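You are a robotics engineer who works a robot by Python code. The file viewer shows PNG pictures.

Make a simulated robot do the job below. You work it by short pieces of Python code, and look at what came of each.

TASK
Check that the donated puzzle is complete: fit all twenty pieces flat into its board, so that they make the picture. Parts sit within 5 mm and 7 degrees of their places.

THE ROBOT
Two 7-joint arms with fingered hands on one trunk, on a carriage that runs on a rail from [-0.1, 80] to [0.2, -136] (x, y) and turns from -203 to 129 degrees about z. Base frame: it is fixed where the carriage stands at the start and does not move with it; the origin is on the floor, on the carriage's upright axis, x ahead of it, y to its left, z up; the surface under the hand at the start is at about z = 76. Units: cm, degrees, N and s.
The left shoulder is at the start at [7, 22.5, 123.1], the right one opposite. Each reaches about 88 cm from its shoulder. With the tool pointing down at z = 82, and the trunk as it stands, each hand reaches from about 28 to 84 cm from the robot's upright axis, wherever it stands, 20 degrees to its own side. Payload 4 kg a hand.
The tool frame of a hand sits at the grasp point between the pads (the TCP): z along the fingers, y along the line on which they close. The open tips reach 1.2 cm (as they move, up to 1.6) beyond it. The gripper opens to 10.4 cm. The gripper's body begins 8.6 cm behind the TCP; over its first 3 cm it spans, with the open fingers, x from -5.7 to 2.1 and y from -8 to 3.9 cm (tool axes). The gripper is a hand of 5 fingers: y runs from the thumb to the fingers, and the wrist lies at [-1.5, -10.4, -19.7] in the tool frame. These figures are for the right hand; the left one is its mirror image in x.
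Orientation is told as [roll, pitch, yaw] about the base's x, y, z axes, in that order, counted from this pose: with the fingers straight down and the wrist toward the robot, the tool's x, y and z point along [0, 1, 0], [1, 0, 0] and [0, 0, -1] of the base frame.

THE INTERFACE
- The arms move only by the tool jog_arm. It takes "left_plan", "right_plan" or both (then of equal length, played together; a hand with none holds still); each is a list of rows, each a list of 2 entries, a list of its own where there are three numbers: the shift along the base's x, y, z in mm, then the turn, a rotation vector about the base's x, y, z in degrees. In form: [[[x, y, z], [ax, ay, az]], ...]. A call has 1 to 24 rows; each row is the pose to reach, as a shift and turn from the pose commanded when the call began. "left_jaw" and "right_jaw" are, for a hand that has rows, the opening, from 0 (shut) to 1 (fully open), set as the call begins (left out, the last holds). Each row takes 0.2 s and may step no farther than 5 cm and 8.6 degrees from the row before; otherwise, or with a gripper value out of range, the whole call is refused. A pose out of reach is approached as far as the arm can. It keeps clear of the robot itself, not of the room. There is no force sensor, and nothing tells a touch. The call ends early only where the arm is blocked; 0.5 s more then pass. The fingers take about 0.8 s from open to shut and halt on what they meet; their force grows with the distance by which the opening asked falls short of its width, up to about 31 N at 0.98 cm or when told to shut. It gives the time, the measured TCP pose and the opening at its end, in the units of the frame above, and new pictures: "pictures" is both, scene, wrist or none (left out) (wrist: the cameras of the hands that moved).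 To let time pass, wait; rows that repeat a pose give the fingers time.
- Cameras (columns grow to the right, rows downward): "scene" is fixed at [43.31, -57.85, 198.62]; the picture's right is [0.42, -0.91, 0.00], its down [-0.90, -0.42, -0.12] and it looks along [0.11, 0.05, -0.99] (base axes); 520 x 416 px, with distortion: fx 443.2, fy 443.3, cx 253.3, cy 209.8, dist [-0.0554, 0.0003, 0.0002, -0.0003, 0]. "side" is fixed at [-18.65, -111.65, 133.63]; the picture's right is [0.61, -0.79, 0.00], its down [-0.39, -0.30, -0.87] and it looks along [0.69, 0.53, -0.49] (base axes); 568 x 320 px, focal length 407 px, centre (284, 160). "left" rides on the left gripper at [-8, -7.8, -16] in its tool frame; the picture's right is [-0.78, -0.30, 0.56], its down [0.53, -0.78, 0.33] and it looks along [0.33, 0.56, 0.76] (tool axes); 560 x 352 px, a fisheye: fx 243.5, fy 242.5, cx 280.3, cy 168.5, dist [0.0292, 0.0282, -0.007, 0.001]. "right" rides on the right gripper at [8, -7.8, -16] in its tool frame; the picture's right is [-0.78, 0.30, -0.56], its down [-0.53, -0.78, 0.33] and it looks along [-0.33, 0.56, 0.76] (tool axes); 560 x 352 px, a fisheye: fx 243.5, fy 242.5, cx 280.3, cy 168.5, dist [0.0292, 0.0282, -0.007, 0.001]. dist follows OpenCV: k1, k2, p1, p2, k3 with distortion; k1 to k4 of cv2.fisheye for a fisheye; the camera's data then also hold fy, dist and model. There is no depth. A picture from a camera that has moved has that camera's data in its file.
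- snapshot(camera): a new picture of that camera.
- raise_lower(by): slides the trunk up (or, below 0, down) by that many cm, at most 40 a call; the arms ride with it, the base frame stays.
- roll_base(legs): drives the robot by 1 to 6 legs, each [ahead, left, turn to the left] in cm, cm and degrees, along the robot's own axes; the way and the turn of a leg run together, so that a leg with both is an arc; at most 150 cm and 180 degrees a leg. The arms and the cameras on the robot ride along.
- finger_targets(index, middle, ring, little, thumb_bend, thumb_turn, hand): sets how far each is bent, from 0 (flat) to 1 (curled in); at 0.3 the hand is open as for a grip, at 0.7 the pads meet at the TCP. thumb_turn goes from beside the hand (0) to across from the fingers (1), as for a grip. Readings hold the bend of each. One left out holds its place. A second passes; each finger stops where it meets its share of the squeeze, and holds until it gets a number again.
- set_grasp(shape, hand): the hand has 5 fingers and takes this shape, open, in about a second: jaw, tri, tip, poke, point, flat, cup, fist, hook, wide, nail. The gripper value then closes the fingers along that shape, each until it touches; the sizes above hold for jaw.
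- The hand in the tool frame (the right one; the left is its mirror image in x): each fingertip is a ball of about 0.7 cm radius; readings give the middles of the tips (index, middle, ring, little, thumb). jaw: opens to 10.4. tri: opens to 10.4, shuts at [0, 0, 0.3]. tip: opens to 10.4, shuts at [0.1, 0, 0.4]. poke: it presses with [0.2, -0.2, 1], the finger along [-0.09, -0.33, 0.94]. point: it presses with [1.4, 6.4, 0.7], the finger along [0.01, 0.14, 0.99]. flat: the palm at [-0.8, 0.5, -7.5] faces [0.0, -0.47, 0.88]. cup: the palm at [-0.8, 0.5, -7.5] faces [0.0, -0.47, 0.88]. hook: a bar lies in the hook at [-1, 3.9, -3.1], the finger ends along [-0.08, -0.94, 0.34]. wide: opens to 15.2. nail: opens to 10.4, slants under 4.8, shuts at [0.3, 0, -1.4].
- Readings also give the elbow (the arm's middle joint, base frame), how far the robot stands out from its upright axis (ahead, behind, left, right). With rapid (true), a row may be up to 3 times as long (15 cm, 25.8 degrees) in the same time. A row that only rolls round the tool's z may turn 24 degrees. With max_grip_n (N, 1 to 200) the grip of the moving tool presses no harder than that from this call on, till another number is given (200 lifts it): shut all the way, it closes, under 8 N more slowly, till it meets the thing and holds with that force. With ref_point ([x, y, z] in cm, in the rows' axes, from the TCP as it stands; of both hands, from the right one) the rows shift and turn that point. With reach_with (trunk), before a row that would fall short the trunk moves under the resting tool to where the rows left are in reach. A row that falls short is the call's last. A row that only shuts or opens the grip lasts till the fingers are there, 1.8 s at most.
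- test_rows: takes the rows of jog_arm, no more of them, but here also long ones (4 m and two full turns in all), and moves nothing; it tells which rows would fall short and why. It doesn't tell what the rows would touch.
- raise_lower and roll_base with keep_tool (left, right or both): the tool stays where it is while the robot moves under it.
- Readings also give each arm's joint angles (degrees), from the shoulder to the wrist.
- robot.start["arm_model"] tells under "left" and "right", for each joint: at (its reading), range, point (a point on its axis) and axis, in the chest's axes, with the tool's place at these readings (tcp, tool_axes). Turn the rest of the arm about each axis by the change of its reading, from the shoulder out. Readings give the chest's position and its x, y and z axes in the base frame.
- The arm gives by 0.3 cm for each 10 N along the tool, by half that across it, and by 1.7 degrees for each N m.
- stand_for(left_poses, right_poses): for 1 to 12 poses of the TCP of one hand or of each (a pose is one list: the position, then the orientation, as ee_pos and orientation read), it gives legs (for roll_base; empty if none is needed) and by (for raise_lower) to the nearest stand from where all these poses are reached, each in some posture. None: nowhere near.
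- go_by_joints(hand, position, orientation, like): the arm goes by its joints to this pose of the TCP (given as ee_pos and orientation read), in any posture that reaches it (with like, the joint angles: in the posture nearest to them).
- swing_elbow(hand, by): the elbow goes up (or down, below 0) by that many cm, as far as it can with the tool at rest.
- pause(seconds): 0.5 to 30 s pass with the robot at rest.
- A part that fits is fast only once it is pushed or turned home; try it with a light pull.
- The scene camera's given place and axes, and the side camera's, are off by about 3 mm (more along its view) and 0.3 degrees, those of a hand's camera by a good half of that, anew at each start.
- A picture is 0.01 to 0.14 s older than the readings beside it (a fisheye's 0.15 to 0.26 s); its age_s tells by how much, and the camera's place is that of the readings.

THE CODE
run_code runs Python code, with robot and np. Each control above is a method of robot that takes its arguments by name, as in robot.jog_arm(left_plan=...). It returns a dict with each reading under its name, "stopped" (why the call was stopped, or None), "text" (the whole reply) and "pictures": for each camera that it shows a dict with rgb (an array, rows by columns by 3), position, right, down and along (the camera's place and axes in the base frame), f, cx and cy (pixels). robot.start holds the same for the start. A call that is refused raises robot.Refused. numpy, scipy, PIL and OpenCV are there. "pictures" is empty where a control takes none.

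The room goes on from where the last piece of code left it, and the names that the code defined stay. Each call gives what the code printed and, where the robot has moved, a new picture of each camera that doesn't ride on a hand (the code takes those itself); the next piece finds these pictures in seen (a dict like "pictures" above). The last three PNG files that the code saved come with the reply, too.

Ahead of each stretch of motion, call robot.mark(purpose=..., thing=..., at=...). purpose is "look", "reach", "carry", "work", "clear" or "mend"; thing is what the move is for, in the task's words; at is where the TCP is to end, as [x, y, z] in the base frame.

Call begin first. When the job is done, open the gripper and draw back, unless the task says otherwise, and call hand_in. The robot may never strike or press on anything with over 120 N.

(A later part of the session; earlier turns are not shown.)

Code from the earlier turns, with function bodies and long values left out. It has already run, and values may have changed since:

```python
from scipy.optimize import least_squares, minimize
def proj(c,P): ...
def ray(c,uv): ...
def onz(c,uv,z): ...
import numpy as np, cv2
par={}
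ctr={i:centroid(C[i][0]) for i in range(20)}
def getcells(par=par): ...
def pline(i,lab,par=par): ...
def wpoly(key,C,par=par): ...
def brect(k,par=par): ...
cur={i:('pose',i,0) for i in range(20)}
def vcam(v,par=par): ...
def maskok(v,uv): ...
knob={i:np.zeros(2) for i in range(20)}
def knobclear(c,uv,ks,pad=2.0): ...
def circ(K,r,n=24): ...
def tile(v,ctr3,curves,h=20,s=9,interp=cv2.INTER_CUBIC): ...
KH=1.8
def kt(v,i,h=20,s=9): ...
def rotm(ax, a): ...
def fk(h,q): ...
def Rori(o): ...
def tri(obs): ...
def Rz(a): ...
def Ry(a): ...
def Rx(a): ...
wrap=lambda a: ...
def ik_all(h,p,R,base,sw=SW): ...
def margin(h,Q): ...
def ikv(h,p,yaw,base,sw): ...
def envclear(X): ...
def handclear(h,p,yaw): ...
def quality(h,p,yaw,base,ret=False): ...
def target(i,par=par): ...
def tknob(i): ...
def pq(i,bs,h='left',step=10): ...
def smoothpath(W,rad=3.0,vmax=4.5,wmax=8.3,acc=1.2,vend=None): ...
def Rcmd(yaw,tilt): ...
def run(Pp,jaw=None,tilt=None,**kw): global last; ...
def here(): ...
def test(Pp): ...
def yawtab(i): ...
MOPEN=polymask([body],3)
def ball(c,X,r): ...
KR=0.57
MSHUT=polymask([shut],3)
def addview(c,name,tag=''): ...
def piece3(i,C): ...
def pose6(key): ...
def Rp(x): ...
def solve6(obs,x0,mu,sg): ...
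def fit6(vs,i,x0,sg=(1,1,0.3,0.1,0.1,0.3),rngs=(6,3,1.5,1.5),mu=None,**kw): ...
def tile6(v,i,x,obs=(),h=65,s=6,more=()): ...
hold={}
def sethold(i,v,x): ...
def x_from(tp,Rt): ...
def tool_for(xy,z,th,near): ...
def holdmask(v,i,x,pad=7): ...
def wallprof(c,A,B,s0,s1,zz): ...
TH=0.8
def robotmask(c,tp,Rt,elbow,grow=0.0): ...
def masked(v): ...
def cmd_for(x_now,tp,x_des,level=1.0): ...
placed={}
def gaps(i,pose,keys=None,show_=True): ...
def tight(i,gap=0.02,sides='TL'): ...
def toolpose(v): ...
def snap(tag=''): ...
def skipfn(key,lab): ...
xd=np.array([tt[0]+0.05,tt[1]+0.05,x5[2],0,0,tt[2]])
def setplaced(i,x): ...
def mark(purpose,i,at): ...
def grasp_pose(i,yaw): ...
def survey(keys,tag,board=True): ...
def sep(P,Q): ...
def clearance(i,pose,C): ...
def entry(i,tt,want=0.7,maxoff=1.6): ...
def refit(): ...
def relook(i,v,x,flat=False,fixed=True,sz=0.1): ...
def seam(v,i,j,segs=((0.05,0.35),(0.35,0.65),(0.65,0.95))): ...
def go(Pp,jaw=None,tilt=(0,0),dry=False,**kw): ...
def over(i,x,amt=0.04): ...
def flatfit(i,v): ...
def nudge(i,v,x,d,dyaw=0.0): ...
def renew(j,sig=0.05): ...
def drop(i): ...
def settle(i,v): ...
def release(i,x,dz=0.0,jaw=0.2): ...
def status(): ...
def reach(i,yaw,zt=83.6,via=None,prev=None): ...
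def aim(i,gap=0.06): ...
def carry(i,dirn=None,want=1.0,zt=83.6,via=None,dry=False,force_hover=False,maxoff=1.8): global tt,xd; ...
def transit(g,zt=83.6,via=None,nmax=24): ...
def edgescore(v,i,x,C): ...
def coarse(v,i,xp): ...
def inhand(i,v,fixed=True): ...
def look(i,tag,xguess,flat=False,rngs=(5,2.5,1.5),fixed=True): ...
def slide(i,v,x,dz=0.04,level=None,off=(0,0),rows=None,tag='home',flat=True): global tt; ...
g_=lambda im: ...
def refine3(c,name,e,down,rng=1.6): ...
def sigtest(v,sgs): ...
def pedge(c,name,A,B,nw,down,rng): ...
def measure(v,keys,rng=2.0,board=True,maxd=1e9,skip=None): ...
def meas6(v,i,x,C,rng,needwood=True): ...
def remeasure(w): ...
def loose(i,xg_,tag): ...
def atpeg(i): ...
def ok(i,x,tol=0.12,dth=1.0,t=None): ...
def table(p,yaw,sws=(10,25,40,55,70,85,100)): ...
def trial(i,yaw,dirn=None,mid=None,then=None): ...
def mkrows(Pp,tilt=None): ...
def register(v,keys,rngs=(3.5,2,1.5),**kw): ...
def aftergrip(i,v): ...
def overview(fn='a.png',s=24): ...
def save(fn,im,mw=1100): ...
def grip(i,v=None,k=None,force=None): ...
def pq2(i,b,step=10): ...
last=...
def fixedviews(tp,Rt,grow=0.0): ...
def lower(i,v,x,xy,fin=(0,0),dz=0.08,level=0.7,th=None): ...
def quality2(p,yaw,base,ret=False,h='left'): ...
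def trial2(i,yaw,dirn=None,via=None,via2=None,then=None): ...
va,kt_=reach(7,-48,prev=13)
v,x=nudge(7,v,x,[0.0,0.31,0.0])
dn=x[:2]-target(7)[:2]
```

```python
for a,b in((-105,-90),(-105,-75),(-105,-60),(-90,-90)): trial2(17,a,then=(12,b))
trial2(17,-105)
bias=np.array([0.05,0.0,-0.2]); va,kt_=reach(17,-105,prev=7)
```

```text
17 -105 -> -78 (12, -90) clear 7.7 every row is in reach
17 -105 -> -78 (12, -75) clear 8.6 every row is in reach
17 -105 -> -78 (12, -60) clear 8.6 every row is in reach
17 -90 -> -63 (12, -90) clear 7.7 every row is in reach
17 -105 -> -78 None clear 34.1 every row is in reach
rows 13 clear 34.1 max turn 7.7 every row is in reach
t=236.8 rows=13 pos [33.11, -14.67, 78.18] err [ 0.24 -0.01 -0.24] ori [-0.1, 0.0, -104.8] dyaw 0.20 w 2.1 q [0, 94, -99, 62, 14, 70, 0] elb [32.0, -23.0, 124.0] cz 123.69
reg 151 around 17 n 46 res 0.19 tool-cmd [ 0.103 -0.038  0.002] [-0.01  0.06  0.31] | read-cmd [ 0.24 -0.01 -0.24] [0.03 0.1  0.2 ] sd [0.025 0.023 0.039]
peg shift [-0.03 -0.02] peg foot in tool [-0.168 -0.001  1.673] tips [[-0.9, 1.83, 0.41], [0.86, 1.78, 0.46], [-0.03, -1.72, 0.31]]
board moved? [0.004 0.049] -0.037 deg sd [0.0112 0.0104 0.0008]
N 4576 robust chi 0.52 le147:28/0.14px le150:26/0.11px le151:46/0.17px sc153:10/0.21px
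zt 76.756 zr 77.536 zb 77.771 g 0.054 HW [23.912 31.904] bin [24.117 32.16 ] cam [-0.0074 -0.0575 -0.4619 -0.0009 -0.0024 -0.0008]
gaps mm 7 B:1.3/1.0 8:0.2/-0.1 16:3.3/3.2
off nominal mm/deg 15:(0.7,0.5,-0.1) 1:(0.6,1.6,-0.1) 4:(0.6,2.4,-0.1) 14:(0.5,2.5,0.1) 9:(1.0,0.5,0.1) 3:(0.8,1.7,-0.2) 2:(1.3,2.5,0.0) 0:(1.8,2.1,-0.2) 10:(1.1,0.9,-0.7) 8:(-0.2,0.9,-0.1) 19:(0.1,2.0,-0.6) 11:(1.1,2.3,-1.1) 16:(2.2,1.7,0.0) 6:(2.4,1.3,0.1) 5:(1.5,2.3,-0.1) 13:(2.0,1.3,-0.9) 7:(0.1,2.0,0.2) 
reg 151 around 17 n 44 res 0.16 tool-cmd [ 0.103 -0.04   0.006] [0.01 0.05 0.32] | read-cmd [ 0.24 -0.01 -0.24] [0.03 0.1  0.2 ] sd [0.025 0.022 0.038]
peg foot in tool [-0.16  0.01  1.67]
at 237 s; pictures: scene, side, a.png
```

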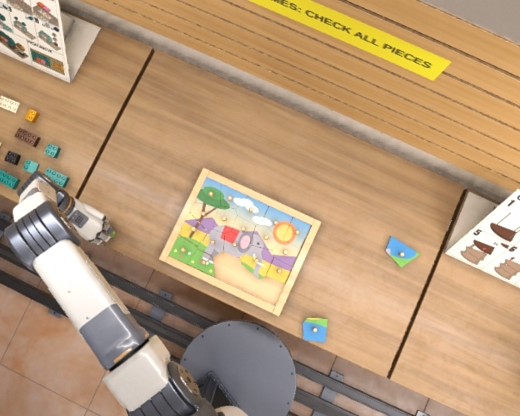

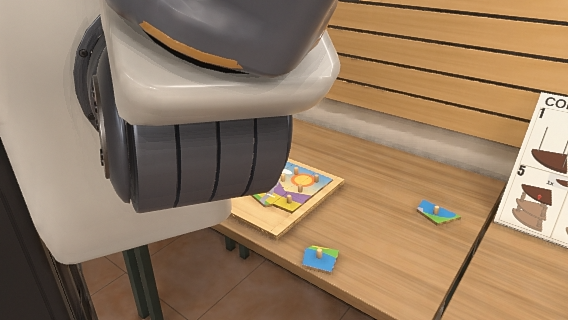

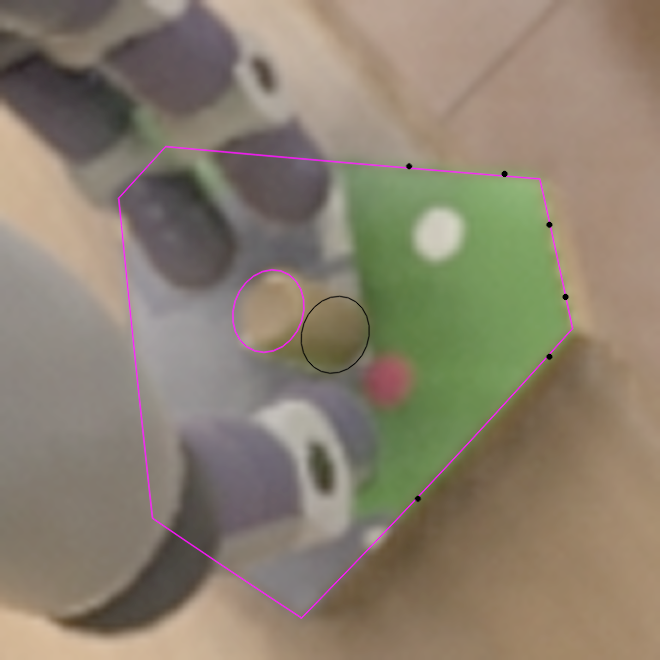

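```python
vg,xg=grip(17,va,np.array([-0.14,0.0,1.64])); assert (hold['p']+hold['R']@np.r_[knob[17],0])[2]<1.63
bias=np.array([0.05,0.02,-0.12]); carry(17,want=0.3,maxoff=0.7); print(np.array(last['left_fingertips'])[[0,1,4]].tolist()); v,x=look(17,'entry 17',xd)
```

```text
correct [-0.06  0.02 -0.14]
t=237.5 rows=1 pos [32.9, -14.56, 78.0] err [ 0.1   0.09 -0.28] ori [-0.1, 0.1, -104.8] dyaw 0.20 w 2.12 q [0, 93, -99, 62, 15, 70, -1] elb [32.0, -23.0, 124.0] cz 123.69
t=239.0 rows=1 pos [32.9, -14.56, 78.01] err [ 0.1   0.09 -0.27] ori [-0.1, 0.1, -104.8] dyaw 0.20 w 0.36 q [0, 93, -99, 62, 15, 70, -1] elb [32.0, -23.0, 124.0] cz 123.69
[[-0.87, 1.0, 0.46], [0.72, 0.82, 0.4], [-0.14, -0.93, 0.35]] [0.67, 0.69, 0.98, 0.99, 0.68, 1.0]
reg 154 grip 17 n 38 res 0.12 tool-cmd [ 0.079  0.096 -0.241] [0.24 0.02 0.21] | read-cmd [ 0.1   0.09 -0.27] [0.12 0.07 0.2 ] sd [0.033 0.044 0.069]
fit6 17 n 6 rms 0.12 [ 33.106 -15.071  76.759] [ -0.26   0.33 -25.47] sd [0.012 0.015 0.02 ] [0.43 0.41 0.31]
moved by [-0.05 -0.08  0.  ] [-0.3  0.3  1.8]
peg foot in tool [-0.074  0.246  1.279]
aim 17 offset from nominal mm [1.5 1.7] 0.02 deg
gaps mm 17 B:2.5/2.5 7:1.9/2.1 16:1.5/1.5 6:1.9/2.0 5:0.5/0.5
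entry offset [-0.1   0.03] clearance 0.12
hover [ 38.84 -50.49  80.42 -79.31]
rows 13 clear 34.9 max turn 3.1 every row is in reach
t=242.1 rows=13 pos [38.89, -50.27, 80.28] err [ 0.05  0.22 -0.14] ori [-0.4, 0.1, -79.3] dyaw 0.01 w 0.11 q [-2, 99, -63, 123, 19, 4, 30] elb [33.0, -24.0, 127.0] cz 123.69
[[-0.87, 1.02, 0.6], [0.89, 0.7, 0.44], [0.04, -1.01, 0.31]]
reg 155 entry 17 n 48 res 0.12 tool-cmd [-0.028  0.159 -0.204] [ 0.16  0.43 -0.09] | read-cmd [ 0.05  0.22 -0.14] [0.02 0.41 0.01] sd [0.017 0.024 0.035]
pred [ 39.225 -50.708  78.933] [-0.42  0.49 -0.08]
fit6 17 n 4 rms 0.06 [ 38.878 -50.483  78.932] [0.1  0.9  6.04] sd [0.056 0.062 0.08 ] [2.11 2.14 0.82]
fit6 17 n 6 rms 0.22 [ 38.93  -50.542  78.886] [ 1.   -1.02  6.51] sd [0.048 0.067 0.095] [2.58 2.15 0.85]
gaps mm 17 B:-0.7/-3.2 7:-0.1/-6.3 16:4.4/1.0 6:9.3/3.3 5:7.4/6.0
peg foot in tool [-0.35  0.08  1.34] lowest edge above floor 1.02
at 242 s; pictures: scene, side, b.png, a.png
```

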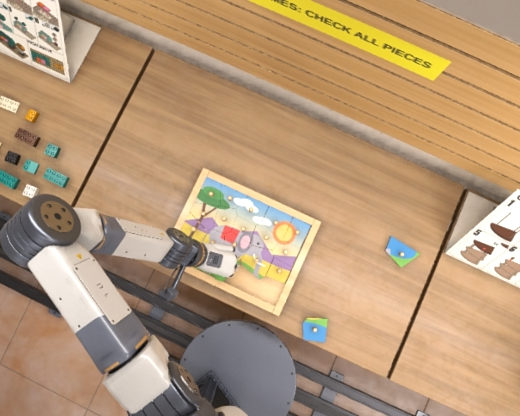

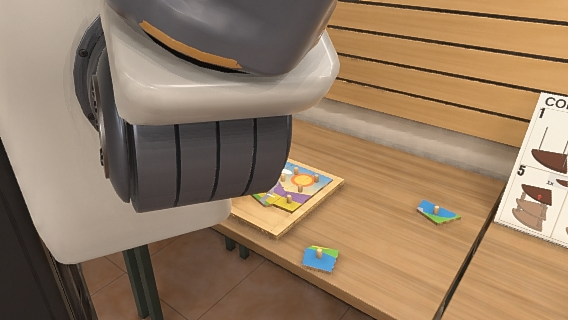

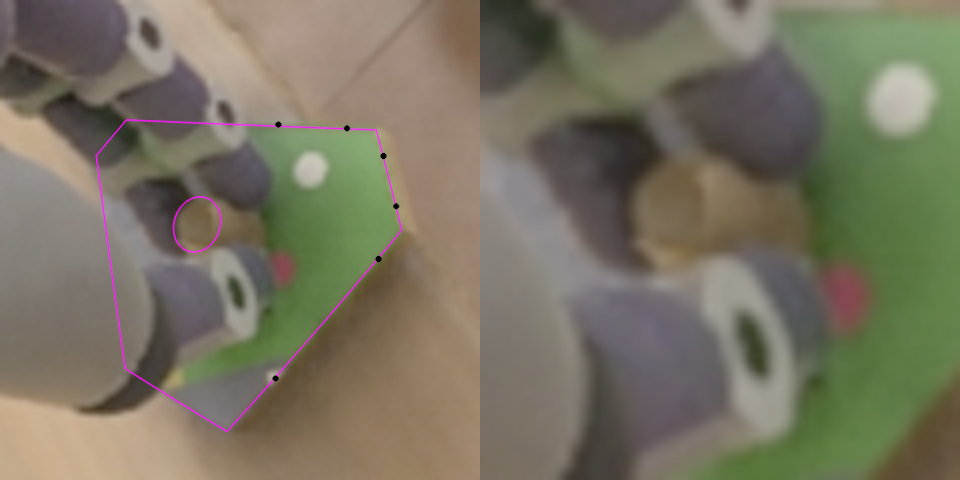

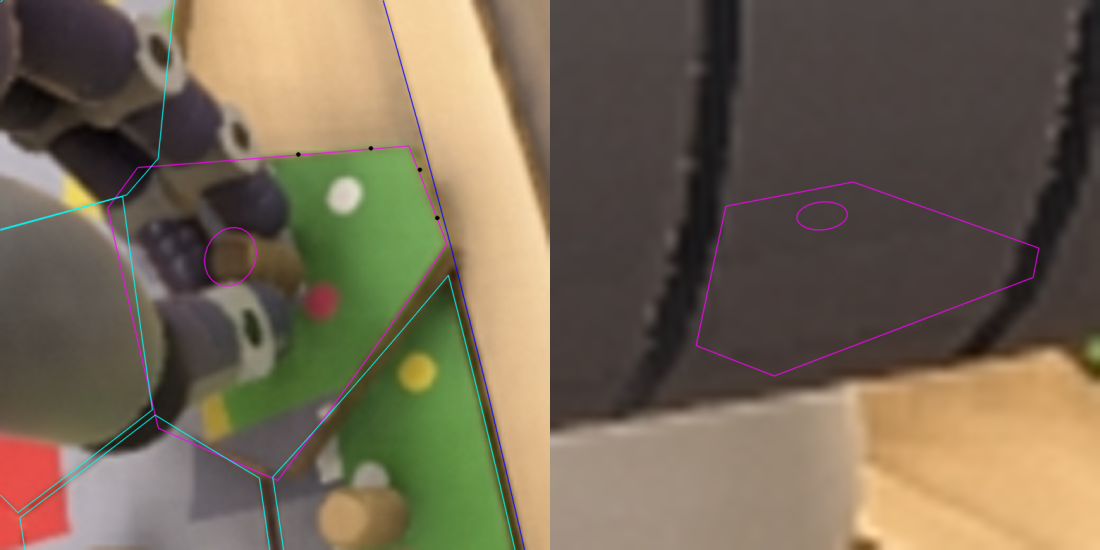

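```python
save('a.png',np.hstack([g_(tile(V2,V2['tp']+V2['Rt']@np.array([-0.5,0,1.4]),[],58,7)) for V2 in(vg,v)]),mw=1700)
```

```text
at 242 s; pictures: a.png
```

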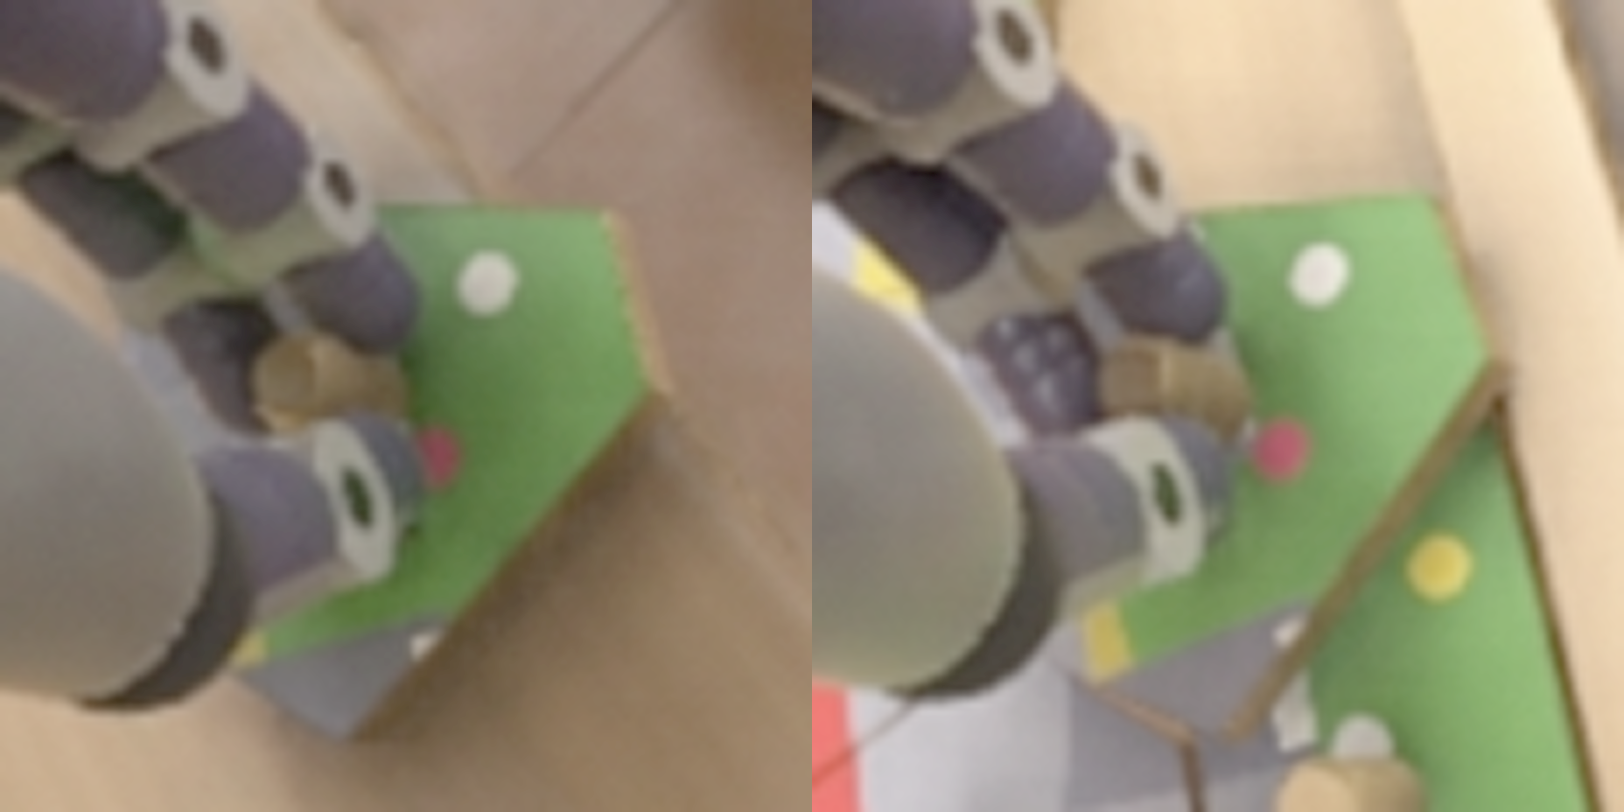

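```python
from scipy.ndimage import map_coordinates, gaussian_filter
def fitall(i,v,x0,xp=None,sg=(1,1,0.1,0.06,0.06,0.5),rngs=(3,2,1.5)):
    global gaps
    g0=gaps; gaps=lambda *a,**k:[]
    try: x,o=fit6([dict(v,mask=MSHUT)],i,x0,sg=sg,rngs=rngs,mu=xp)
    finally: gaps=g0
    return x,o
def photofit(i,vr,xr,v,x0,mr,m,sg=(1,1,0.3,0.1,0.1,0.5),inset=0.18):
    C=getcells(); P=C[i][0]-ctr[i]; g=np.stack(np.meshgrid(np.arange(-6,6,.06),np.arange(-6,6,.06)),-1).reshape(-1,2)
    ins=np.ones(len(g),bool)
    for lab in C[i][1]: n,d=pline(i,lab); ins&=(g@n-d<-inset)
    g=np.c_[g[ins],np.zeros(ins.sum())]; cr,c=vcam(vr),vcam(v); W=lambda x:g@Rp(x).T+x[:3]
    ur,u=proj(cr,W(xr)),proj(c,W(x0)); dil=lambda M:cv2.dilate(M.astype(np.uint8),np.ones((5,5),np.uint8))
    k=maskok(dict(vr,mask=dil(mr)),ur)&maskok(dict(v,mask=dil(m)),u)&(knobclear(cr,ur,[xr[:3]+Rp(xr)@np.r_[knob[i],0]])>0)&(knobclear(c,u,[x0[:3]+Rp(x0)@np.r_[knob[i],0]])>0)
    g=g[k]; ur=ur[k]
    def feat(c_,s):
        L=np.log(gaussian_filter(c_['rgb'].astype(float),(s,s,0))+8); return np.stack([L[...,0]-L[...,1],L[...,2]-L[...,1]],-1)
    x=x0.copy()
    for s in(2.0,1.0,0.7):
        Fr,F=feat(cr,s),feat(c,s); smp=lambda F,u:np.stack([map_coordinates(F[...,j],[u[:,1],u[:,0]],order=1) for j in range(2)],-1); a=smp(Fr,ur); A=np.c_[a,np.ones(len(a)),g[:,:2]]; Q,_=np.linalg.qr(A)
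        def f(x_):
            b=smp(F,proj(c,W(x_))); return np.r_[((b-Q@(Q.T@b))/0.03/4).ravel(),(x_-x0)/np.array(sg)]
        r=least_squares(f,x,x_scale=[1,1,1,.2,.2,.2],diff_step=None,loss='soft_l1',f_scale=0.5,jac='3-point'); x=r.x
    sd=np.sqrt(np.diag(np.linalg.inv(r.jac.T@r.jac))); print('photo',i,len(g),'rms %.3f'%(np.sqrt((r.fun[:-6]**2).mean())*.12),x[:3].round(3),np.degrees(x[3:]).round(2),'sd',sd[:3].round(3),np.degrees(sd[3:]).round(2)); return x
xp=x_from(v['tp'],v['Rt']); x0=np.array([38.9,-50.5,78.93,0,0,np.radians(6)])
x1,o=fitall(17,v,x0,xp)
xr=pose6(cur[17]); x2=photofit(17,va,xr,v,x1,MOPEN,MSHUT); x3=photofit(17,vg,xg,v,x1,MSHUT,MSHUT)
C=getcells(); nb=[(wpoly(placed[j],C),(0,255,255)) for j in C[17][1] if j in placed]+[(brect('bin'),(0,0,255))]
save('a.png',np.hstack([g_(tile6(dict(v,mask=MSHUT),17,x_,o,60,6,more=nb)) for x_ in(x1,x2)]),mw=1500)
```

```text
fit6 17 n 6 rms 0.02 [ 38.881 -50.505  78.917] [1.53 1.3  5.94] sd [0.046 0.044 0.097] [0.65 1.78 0.6 ]
photo 17 1988 rms 0.024 [ 38.865 -50.495  79.074] [ 2.39 -4.15  6.48] sd [0.069 0.079 0.173] [1.76 1.67 0.81]
photo 17 1752 rms 0.022 [ 38.795 -50.423  79.025] [0.92 2.48 5.81] sd [0.086 0.1   0.202] [1.68 2.13 1.06]
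at 242 s; pictures: a.png
```

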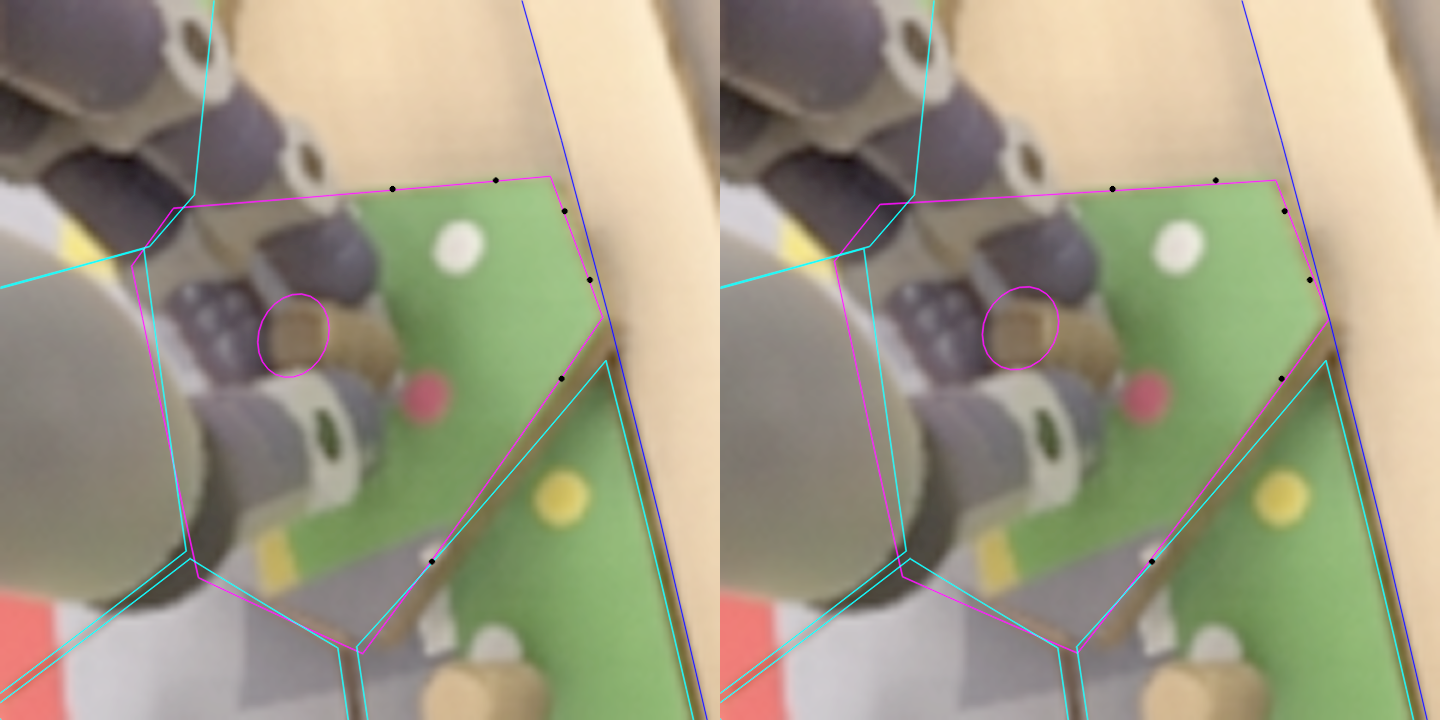

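```python
def strip(v,i,x,lab,half=7,s=10):
    C=getcells(); c=vcam(v); Pw=piece3(i,C)@Rp(x).T+x[:3]; k=C[i][1].index(lab); A,B=Pw[k],Pw[(k+1)%len(Pw)]; t=np.linspace(-0.2,1.2,60*s//2)[:,None]; u=proj(c,A+(B-A)*t); d=np.gradient(u,axis=0); d/=np.linalg.norm(d,axis=1)[:,None]; n=np.c_[d[:,1],-d[:,0]]
    if n[0]@(proj(c,(A+B)/2)-proj(c,x[:3]))<0: n=-n
    o=np.arange(-half*s,half*s+1)/s; Q=u[None]+n[None]*o[:,None,None]; im=np.stack([map_coordinates(c['rgb'][...,j].astype(float),[Q[...,1],Q[...,0]],order=3) for j in range(3)],-1).clip(0,255).astype(np.uint8); im=np.ascontiguousarray(g_(im)); im[half*s,::6]=(255,0,255); return im
rows_=[np.hstack([strip(w,17,x_,lab) for lab in(16,7,'B',12)]) for w,x_ in((va,pose6(cur[17])),(vg,xg),(v,x1))]
save('a.png',np.vstack(rows_),mw=1400)
```

```text
at 242 s; pictures: a.png
```

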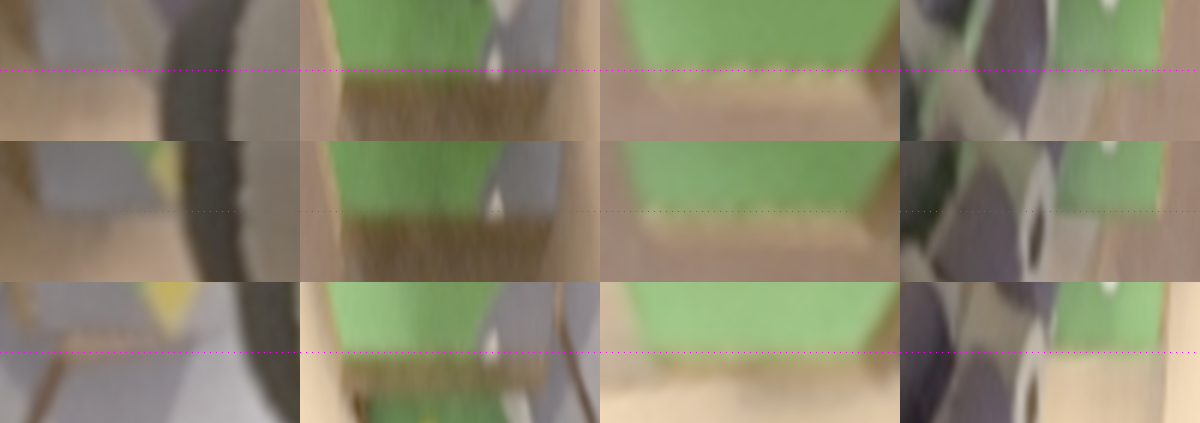

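```python
def manual(v,i,x,lab,pts,sig=0.25):
    C=getcells(); c=vcam(v); R=Rp(x); Pw=piece3(i,C)@R.T+x[:3]; k=C[i][1].index(lab); A,B=Pw[k],Pw[(k+1)%len(Pw)]; nl,d=pline(i,lab); nw=R@np.r_[nl,0]; out=[]
    for t,off in pts:
        u=proj(c,A+(B-A)*t); dd=proj(c,A+(B-A)*(t+.01))-u; nr=np.array([dd[1],-dd[0]])/np.linalg.norm(dd)
        if nr@(u-proj(c,x[:3]))<0: nr=-nr
        uv=u+nr*off; X=onz(c,uv,x[2]); X2=onz(c,uv+nr*0.5,x[2]); out.append(dict(o=c['position'],r=ray(c,uv),n=nl,d=d,sc=abs((X2-X)@nw)*2,sig=sig,b=0.0,uv=uv,lab=lab,v=v['id']))
    return out
om=manual(v,17,x1,16,[(0.15,-2.0),(0.55,-2.3)])
res_=[]
for sg in((1,1,0.3,0.06,0.06,0.5),(1,1,0.3,0.02,0.02,0.5),(1,1,0.05,0.1,0.1,0.5)):
    x_,cv_,rs=solve6(o+om,x1,xp,np.array(sg)); print(x_[:3].round(3),np.degrees(x_[3:]).round(2),np.sqrt(np.diag(cv_))[:3].round(3),np.degrees(np.sqrt(np.diag(cv_))[3:]).round(1),rs.round(2),'peg foot',((x_[:3]+Rp(x_)@np.r_[knob[17],0]-v['tp'])@v['Rt']).round(2)); res_.append(x_)
def pegtile(v,i,x): K=x[:3]+Rp(x)@np.r_[knob[i],0]; R=Rp(x); cc=circ(np.zeros(3),KR)@R.T; return g_(tile(v,v['tp']+v['Rt']@np.array([-0.2,0,.6]),[(K+cc,(0,0,0)),(K+R[:,2]*KH+cc,(255,0,255))],20,8))
save('a.png',np.hstack([pegtile(vg,17,xg)]+[pegtile(v,17,x_) for x_ in [x1]+res_]),mw=1600)
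```

```text
[ 38.991 -50.685  78.468] [0.23 2.49 5.25] [0.038 0.024 0.044] [0.6 1.5 0.5] [-0.02  0.    0.02 -0.01 -0.06  0.05  0.05 -0.14] peg foot [-0.31  0.22  1.73]
[ 39.019 -50.698  78.467] [-0.16  1.17  5.6 ] [0.025 0.02  0.046] [0.5 1.  0.4] [ 0.04 -0.05  0.01 -0.   -0.08  0.07  0.11 -0.23] peg foot [-0.29  0.24  1.74]
[ 38.885 -50.518  78.887] [1.42 1.49 5.84] [0.043 0.029 0.049] [0.6 1.9 0.6] [ 0.02 -0.02 -0.02  0.01 -0.02 -0.05 -1.84 -2.12] peg foot [-0.39  0.04  1.32]
at 242 s; pictures: a.png
```

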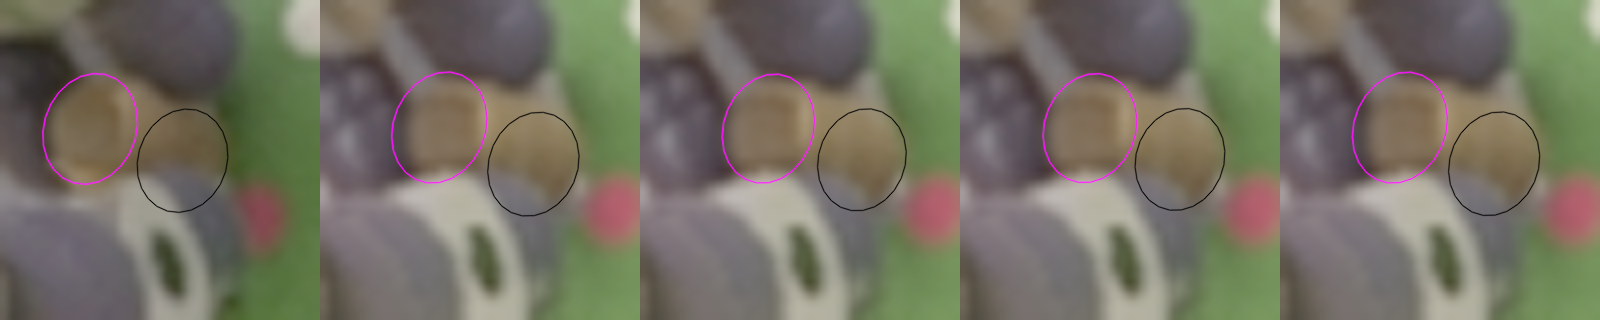

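```python
xa=res_[1]; gaps(17,xa[[0,1,5]]); C=getcells(); print((piece3(17,C)@Rp(xa).T+xa[:3]).round(2), C[17][1], TH)
for x0_ in(xa,x1):
    photofit(17,va,pose6(cur[17]),v,x0_,MOPEN,MSHUT,inset=0.05); photofit(17,vg,xg,v,x0_,MSHUT,MSHUT,inset=0.05)
fv=fixedviews(v['tp'],v['Rt']); save('a.png',np.hstack([tile6(fv[1],17,x_,[],22,14) for x_ in(xa,x1)]+[tile(fv[1],xa[:3],[],22,14)]),mw=1500)
```

```text
gaps mm 17 B:-0.1/-2.2 7:1.2/-4.1 16:4.7/1.7 6:8.0/2.8 5:5.3/4.1
[[ 35.16 -52.22  78.55]
 [ 34.94 -50.01  78.55]
 [ 39.36 -46.58  78.45]
 [ 41.91 -48.27  78.4 ]
 [ 42.47 -53.62  78.41]
 [ 41.49 -54.3   78.43]] ['B', 7, 16, 6, 5, 12] 0.8
photo 17 2307 rms 0.030 [ 38.845 -50.48   79.024] [ 2.21 -1.56  6.56] sd [0.04  0.045 0.103] [0.88 0.95 0.45]
photo 17 2050 rms 0.031 [ 38.852 -50.474  78.907] [1.18 1.33 6.25] sd [0.055 0.063 0.132] [0.9  1.3  0.54]
photo 17 2251 rms 0.030 [ 38.836 -50.471  79.05 ] [ 2.37 -1.64  6.6 ] sd [0.041 0.046 0.106] [0.87 0.98 0.45]
photo 17 2050 rms 0.031 [ 38.838 -50.458  78.941] [1.37 1.38 6.3 ] sd [0.051 0.058 0.12 ] [0.85 1.27 0.53]
at 242 s; pictures: a.png
```

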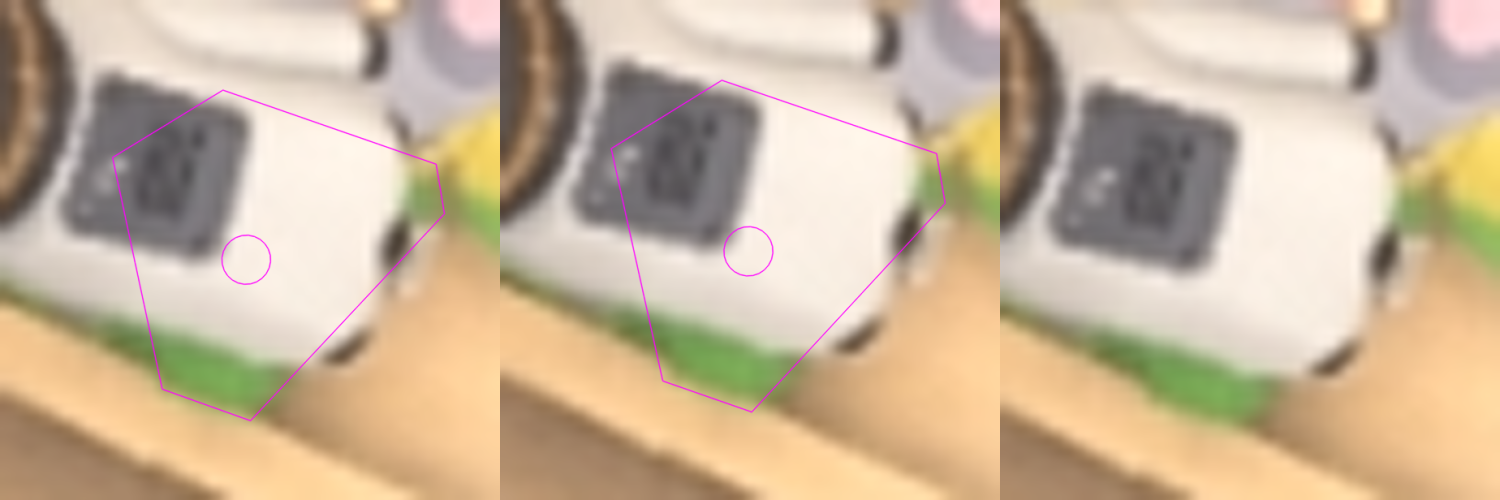

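```python
def rect(v,i,x,s=60,R_=(-4.6,3.4,-4.2,4.6)):
    c=vcam(v); X,Y=np.meshgrid(np.arange(R_[1],R_[0],-1/s),np.arange(R_[3],R_[2],-1/s),indexing='ij'); W=np.stack([X,Y,0*X],-1).reshape(-1,3)@Rp(x).T+x[:3]; u=proj(c,W)
    im=np.stack([map_coordinates(c['rgb'][...,j].astype(float),[u[:,1],u[:,0]],order=3) for j in range(3)],-1).reshape(*X.shape,3).clip(0,255).astype(np.uint8); im=np.ascontiguousarray(g_(im))
    P=getcells()[i][0]-ctr[i]; cv2.polylines(im,[np.round(np.c_[(R_[3]-P[:,1])*s,(R_[1]-P[:,0])*s]*16).astype(np.int32)],True,(255,0,255),1,cv2.LINE_AA,4); im[::s,::4]=0; im[::4,::s]=0; return im
save('a.png',np.hstack([rect(va,17,pose6(cur[17])),rect(v,17,xa),rect(v,17,x1)]),mw=1600)
```

```text
at 242 s; pictures: a.png
```

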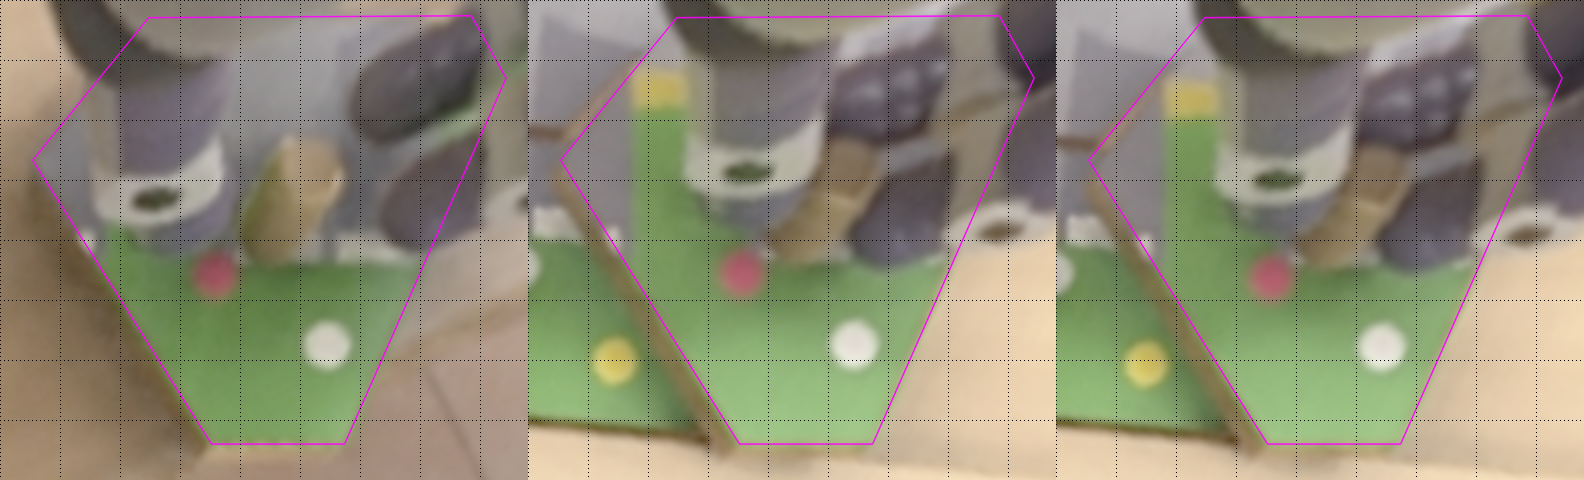

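```python
C=getcells(); t_=target(17)
best=max(((clearance(17,t_+[a,b,np.radians(c)],C),a,b,c) for a in np.arange(-0.1,0.25,0.025) for b in np.arange(-0.1,0.4,0.025) for c in(-0.5,0,0.5)))
print(np.round(best,3)); e17=t_+[best[1],best[2],np.radians(best[3])]; gaps(17,e17)
x=xa.copy(); xd=np.array([e17[0]+0.04,e17[1],x[2],0,0,e17[2]]); g,tl=cmd_for(x,v['tp'],xd,level=0); h0=here(); print((g-h0).round(2))
sethold(17,v,x); run(np.array([h0+(g-h0)*0.6,g]),tilt=tl); print(np.array(last['left_fingertips'])[[0,1,4]].tolist())
v=snap('lined up 17'); v['mask']=holdmask(v,17,xd,pad=10); register(v,[k for j,k in cur.items() if j!=17],rngs=(5,2.5,1.5),skip=skipfn)
xp=x_from(v['tp'],v['Rt']); print(xp[:3].round(3),np.degrees(xp[3:]).round(2)); x,o=fitall(17,v,xp,xp,sg=(1,1,0.2,0.04,0.04,0.5)); gaps(17,x[[0,1,5]])
nb=[(wpoly(placed[j],C),(0,255,255)) for j in C[17][1] if j in placed]+[(brect('bin'),(0,0,255))]
save('a.png',np.hstack([g_(tile6(dict(v,mask=MSHUT),17,x,o,60,4,more=nb)),rect(v,17,x),rect(va,17,pose6(cur[17]))]),mw=1600)
```

```text
[0.117 0.025 0.175 0.   ]
gaps mm 17 B:1.3/1.3 7:1.2/1.4 16:2.2/2.3 6:3.2/3.3 5:1.2/1.2
[ 0.34 -0.15 -0.   -5.61]
peg foot in tool [-0.288  0.244  1.74 ]
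t=242.8 rows=2 pos [39.21, -50.6, 80.14] err [ 0.03  0.04 -0.28] ori [-0.2, 0.1, -84.8] dyaw 0.12 w 0.17 q [-20, 101, -45, 122, 11, 7, 36] elb [35.0, -25.0, 128.0] cz 123.69
[[-0.87, 1.02, 0.6], [0.89, 0.7, 0.44], [0.04, -1.01, 0.31]]
reg 156 lined up 17 n 48 res 0.17 tool-cmd [-0.021  0.047 -0.193] [0.21 0.29 1.07] | read-cmd [ 0.03  0.04 -0.28] [0.2  0.22 0.12] sd [0.017 0.023 0.03 ]
[ 39.344 -50.977  78.479] [-0.17  1.04  1.15]
fit6 17 n 6 rms 0.07 [ 39.375 -50.901  78.492] [ 2.27 -0.45  3.49] sd [0.055 0.08  0.177] [0.77 1.83 0.68]
gaps mm 17 B:3.0/1.6 7:3.7/0.5 16:3.2/1.3 6:3.6/0.4 5:1.3/0.5
at 243 s; pictures: scene, side, a.png
```

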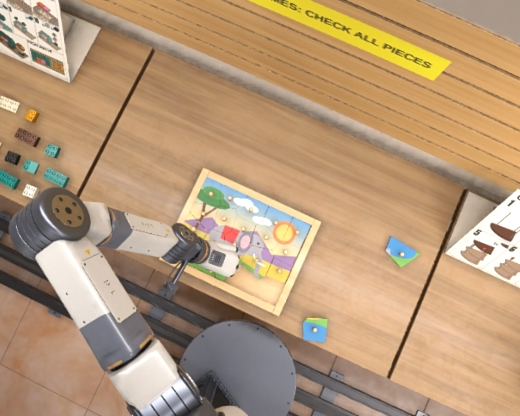

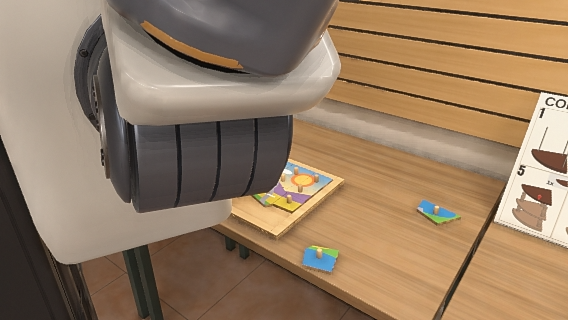

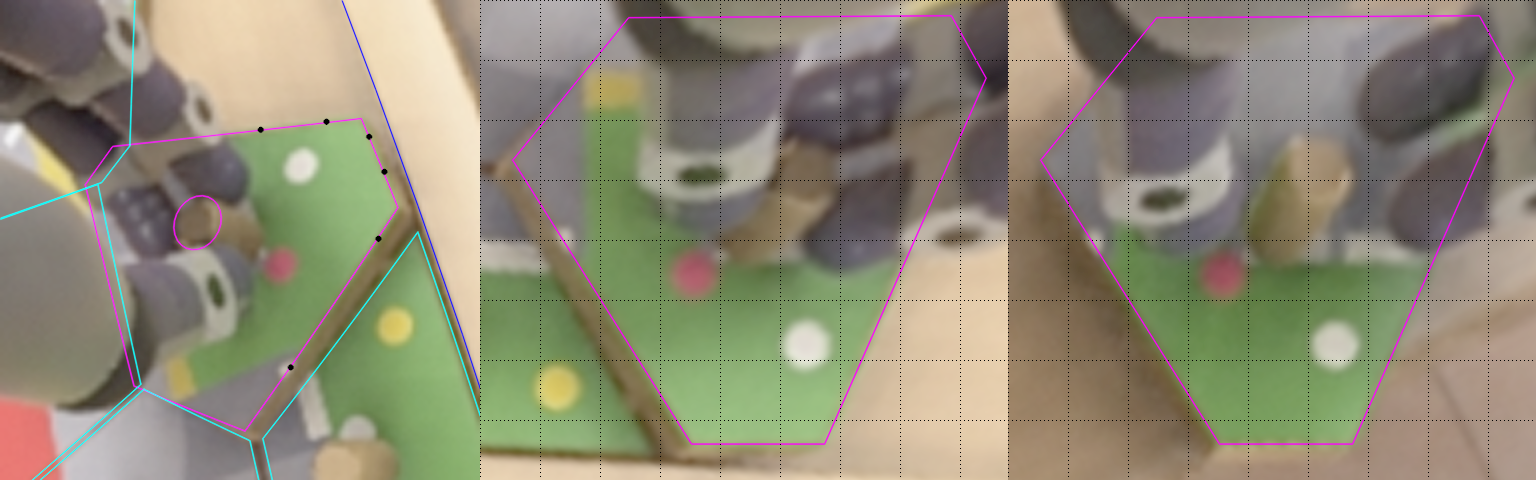

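```python
sethold(17,v,x); h0=here()
run(np.array([h0+[-0.03,0.03,-0.08,-2.2],h0+[-0.04,0.05,-0.33,-3.2],h0+[-0.04,0.06,-0.58,-3.3],h0+[-0.04,0.08,-0.68,-3.3]])); print(np.array(last['left_fingertips'])[[0,1,4]].tolist())
xd=np.array([*aim(17)[:2],par['zb'][0]+0.05,0,0,0]); v=snap('home 17'); v['mask']=holdmask(v,17,xd,pad=7); register(v,[k for j,k in cur.items() if j!=17],rngs=(5,2.5,1.5),skip=skipfn)
xp=x_from(v['tp'],v['Rt']); print(xp[:3].round(3),np.degrees(xp[3:]).round(2)); x,o=fitall(17,v,xp,xp,sg=(1,1,0.1,0.03,0.03,0.5),rngs=(2.5,1.5)); gaps(17,x[[0,1,5]])
save('a.png',np.hstack([g_(tile6(dict(v,mask=MSHUT),17,x,o,60,4,more=nb)),g_(tile(v,x[:3],[],60,4)),rect(v,17,x)]),mw=1600); ok(17,x)
```

```text
peg foot in tool [-0.255  0.189  1.735]
t=243.7 rows=4 pos [39.35, -50.53, 79.77] err [0.21 0.03 0.03] ori [-0.3, 0.2, -88.1] dyaw 0.12 w 0.17 q [-29, 101, -36, 120, 7, 9, 38] elb [36.0, -25.0, 128.0] cz 123.69
[[-0.87, 1.02, 0.6], [0.89, 0.7, 0.44], [0.04, -1.01, 0.31]]
aim 17 offset from nominal mm [1.5 1.7] 0.02 deg
reg 157 home 17 n 46 res 0.12 tool-cmd [ 0.018 -0.054 -0.061] [0.26 0.28 0.11] | read-cmd [0.21 0.03 0.03] [0.31 0.32 0.12] sd [0.017 0.023 0.03 ]
[ 39.35  -50.936  77.944] [ 2.27 -0.61 -0.77]
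fit6 17 n 6 rms 0.07 [ 39.337 -50.967  77.913] [ 4.   -2.09  0.32] sd [0.031 0.048 0.098] [0.64 1.35 0.6 ]
gaps mm 17 B:1.9/1.7 7:2.4/2.3 16:2.8/2.6 6:2.8/2.5 5:0.2/0.1
aim 17 offset from nominal mm [1.5 1.7] 0.02 deg
from aim mm [-0.7 -0.9] from nominal [0.8 0.8] 0.32 deg height 0.14
at 244 s; pictures: scene, side, a.png
```

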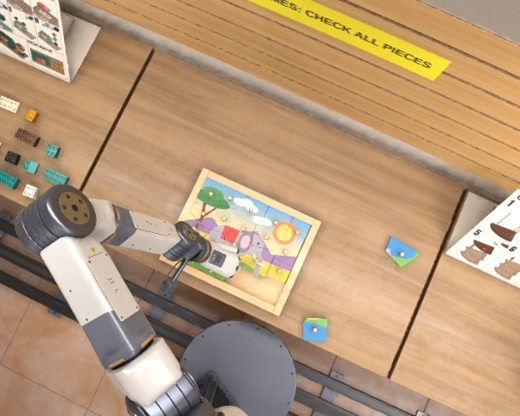

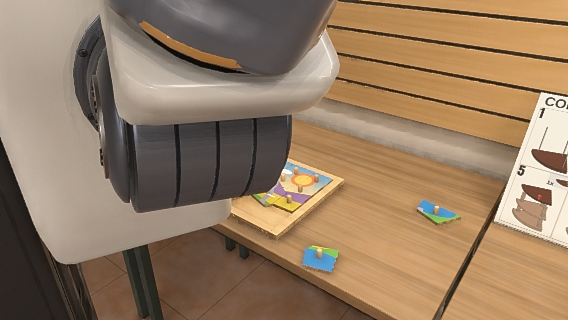

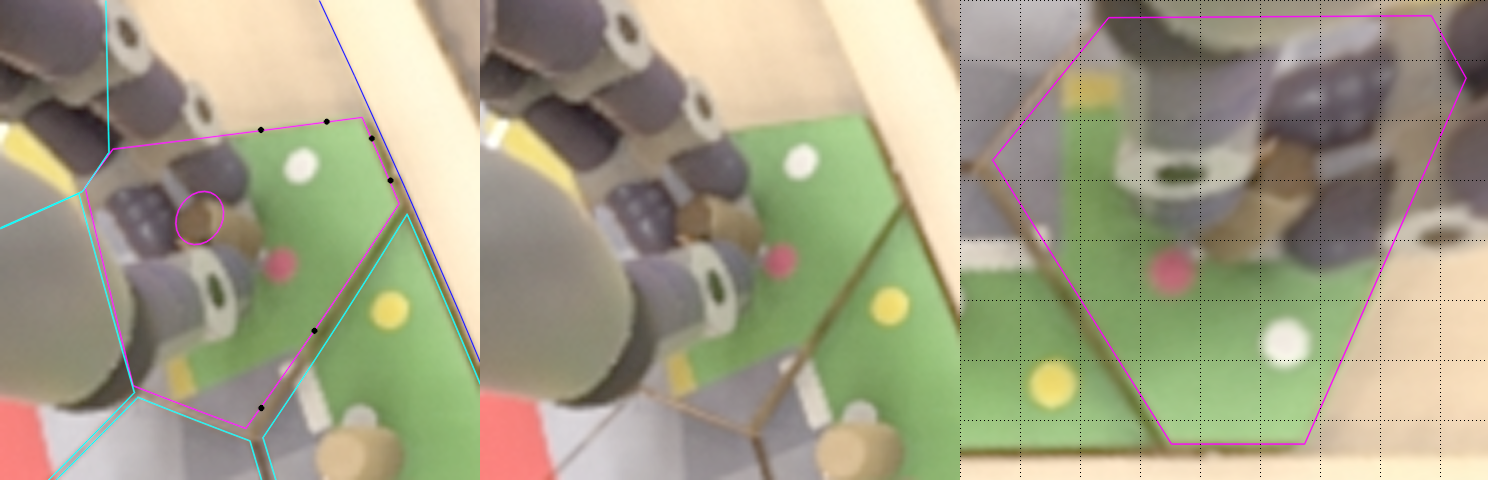

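```python
v,x=nudge(17,v,x,[0.0,0.24,-0.06]); ok(17,x); dn=x[:2]-target(17)[:2]
if dn[1]>0.1 and np.linalg.norm(dn)<0.36 and x[2]-par['zb'][0]<0.25: vr=release(17,x); status()
```

```text
peg foot in tool [-0.272  0.228  1.774]
t=244.4 rows=1 pos [39.17, -50.31, 79.51] err [ 0.03  0.01 -0.17] ori [-0.3, 0.1, -88.1] dyaw 0.12 w 0.11 q [-28, 101, -37, 120, 7, 9, 38] elb [36.0, -25.0, 127.0] cz 123.69
reg 158 nudge 17 n 44 res 0.14 tool-cmd [ 0.067 -0.04  -0.184] [0.28 0.27 0.06] | read-cmd [ 0.03  0.01 -0.17] [0.21 0.31 0.12] sd [0.017 0.025 0.037]
pred [ 39.385 -50.714  77.73 ] [ 4.01 -2.1   0.27]
fit6 17 n 4 rms 0.03 [ 39.351 -50.673  77.771] [-0.   -0.01  0.02] sd [0.017 0.02  0.01 ] [0.23 0.23 0.51]
gaps mm 17 B:2.0/1.9 7:-0.1/0.1 16:0.3/0.3 6:2.5/2.6 5:2.6/2.6
aim 17 offset from nominal mm [1.5 1.7] 0.02 deg
from aim mm [-0.6  2. ] from nominal [0.9 3.7] 0.01 deg height -0.00
at 244 s; pictures: scene, side, a.png
```

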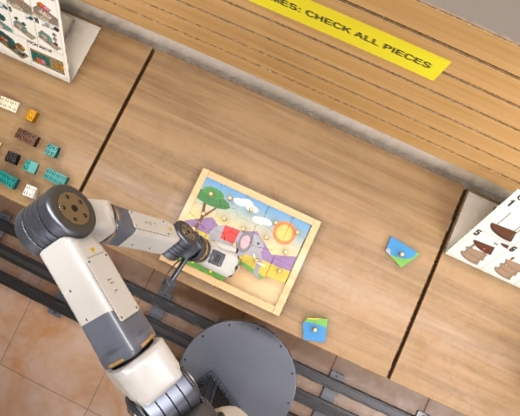

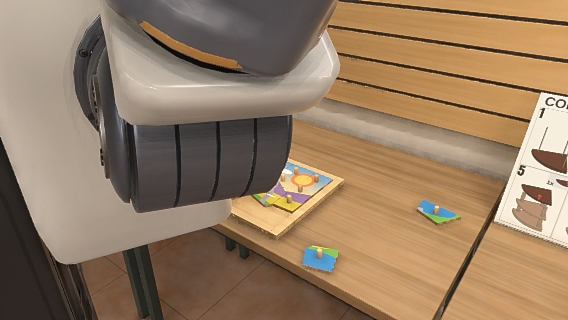

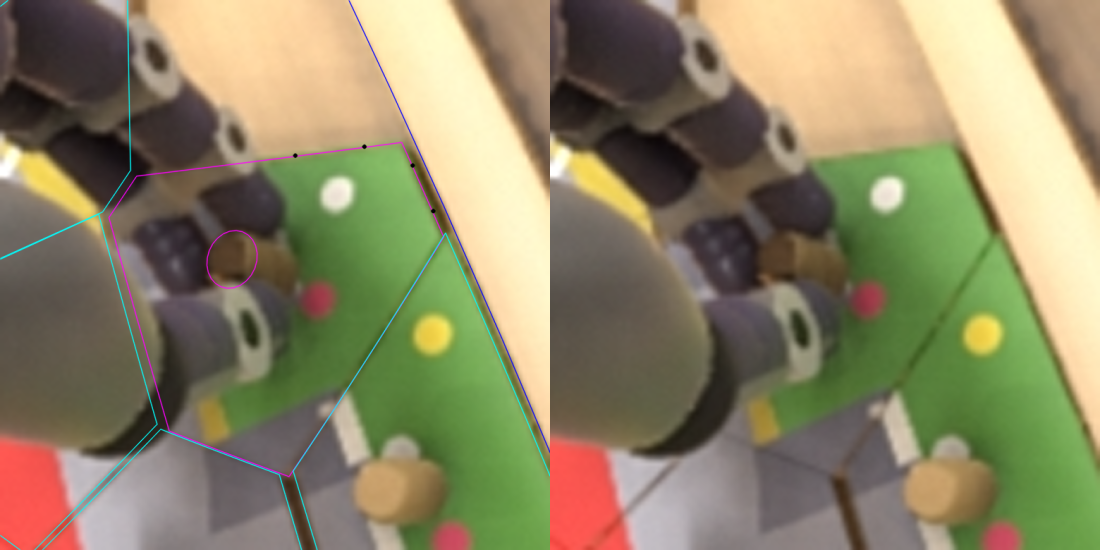

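```python
vr=release(17,x); status(); trial2(12,-90,then=(18,-200)); trial2(12,-80,then=(18,-180)); trial2(12,-70,then=(18,-160)); trial2(12,-90)
```

```text
t=245.7 rows=1 pos [39.18, -50.28, 79.5] err [ 0.04  0.04 -0.18] ori [-0.4, 0.2, -88.1] dyaw 0.12 w 2.21 q [-28, 101, -37, 120, 7, 9, 38] elb [36.0, -25.0, 127.0] cz 123.69
reg 159 released 17 n 42 res 0.13 tool-cmd [ 0.049  0.038 -0.16 ] [0.35 0.27 0.08] | read-cmd [ 0.04  0.04 -0.18] [0.3  0.42 0.12] sd [0.018 0.027 0.04 ]
neighbours moved mm {7: [-0.5, -0.0, -0.2], 16: [0.0, 0.0, 0.0], 6: [0.0, 0.0, 0.0], 5: [-0.0, -0.0, 0.0]}
shift on release mm [-0.6  0.3] -0.01 deg
gaps mm 17 B:1.4/1.4 7:-0.3/-0.3 16:0.4/0.4 6:3.1/3.1 5:3.2/3.1
off nominal mm/deg 15:(0.7,0.5,-0.1) 1:(0.6,1.6,-0.1) 4:(0.6,2.4,-0.1) 14:(0.5,2.5,0.1) 9:(1.0,0.5,0.1) 3:(0.8,1.7,-0.2) 2:(1.3,2.5,0.0) 0:(1.8,2.1,-0.2) 10:(1.1,0.9,-0.7) 8:(-0.2,0.9,-0.1) 19:(0.1,2.0,-0.6) 11:(1.1,2.3,-1.1) 16:(2.2,1.7,0.0) 6:(2.4,1.3,0.1) 5:(1.5,2.3,-0.1) 13:(2.0,1.3,-0.9) 7:(-0.4,2.0,0.1) 17:(0.3,4.0,0.0) 
12 -90 -> -263 (18, -200) clear 7.7 every row is in reach
12 -80 -> -253 (18, -180) clear 8.3 every row is in reach
12 -70 -> -243 (18, -160) clear 8.7 every row is in reach
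12 -90 -> -263 None clear 7.7 every row is in reach
at 246 s; pictures: scene, side, b.png
```

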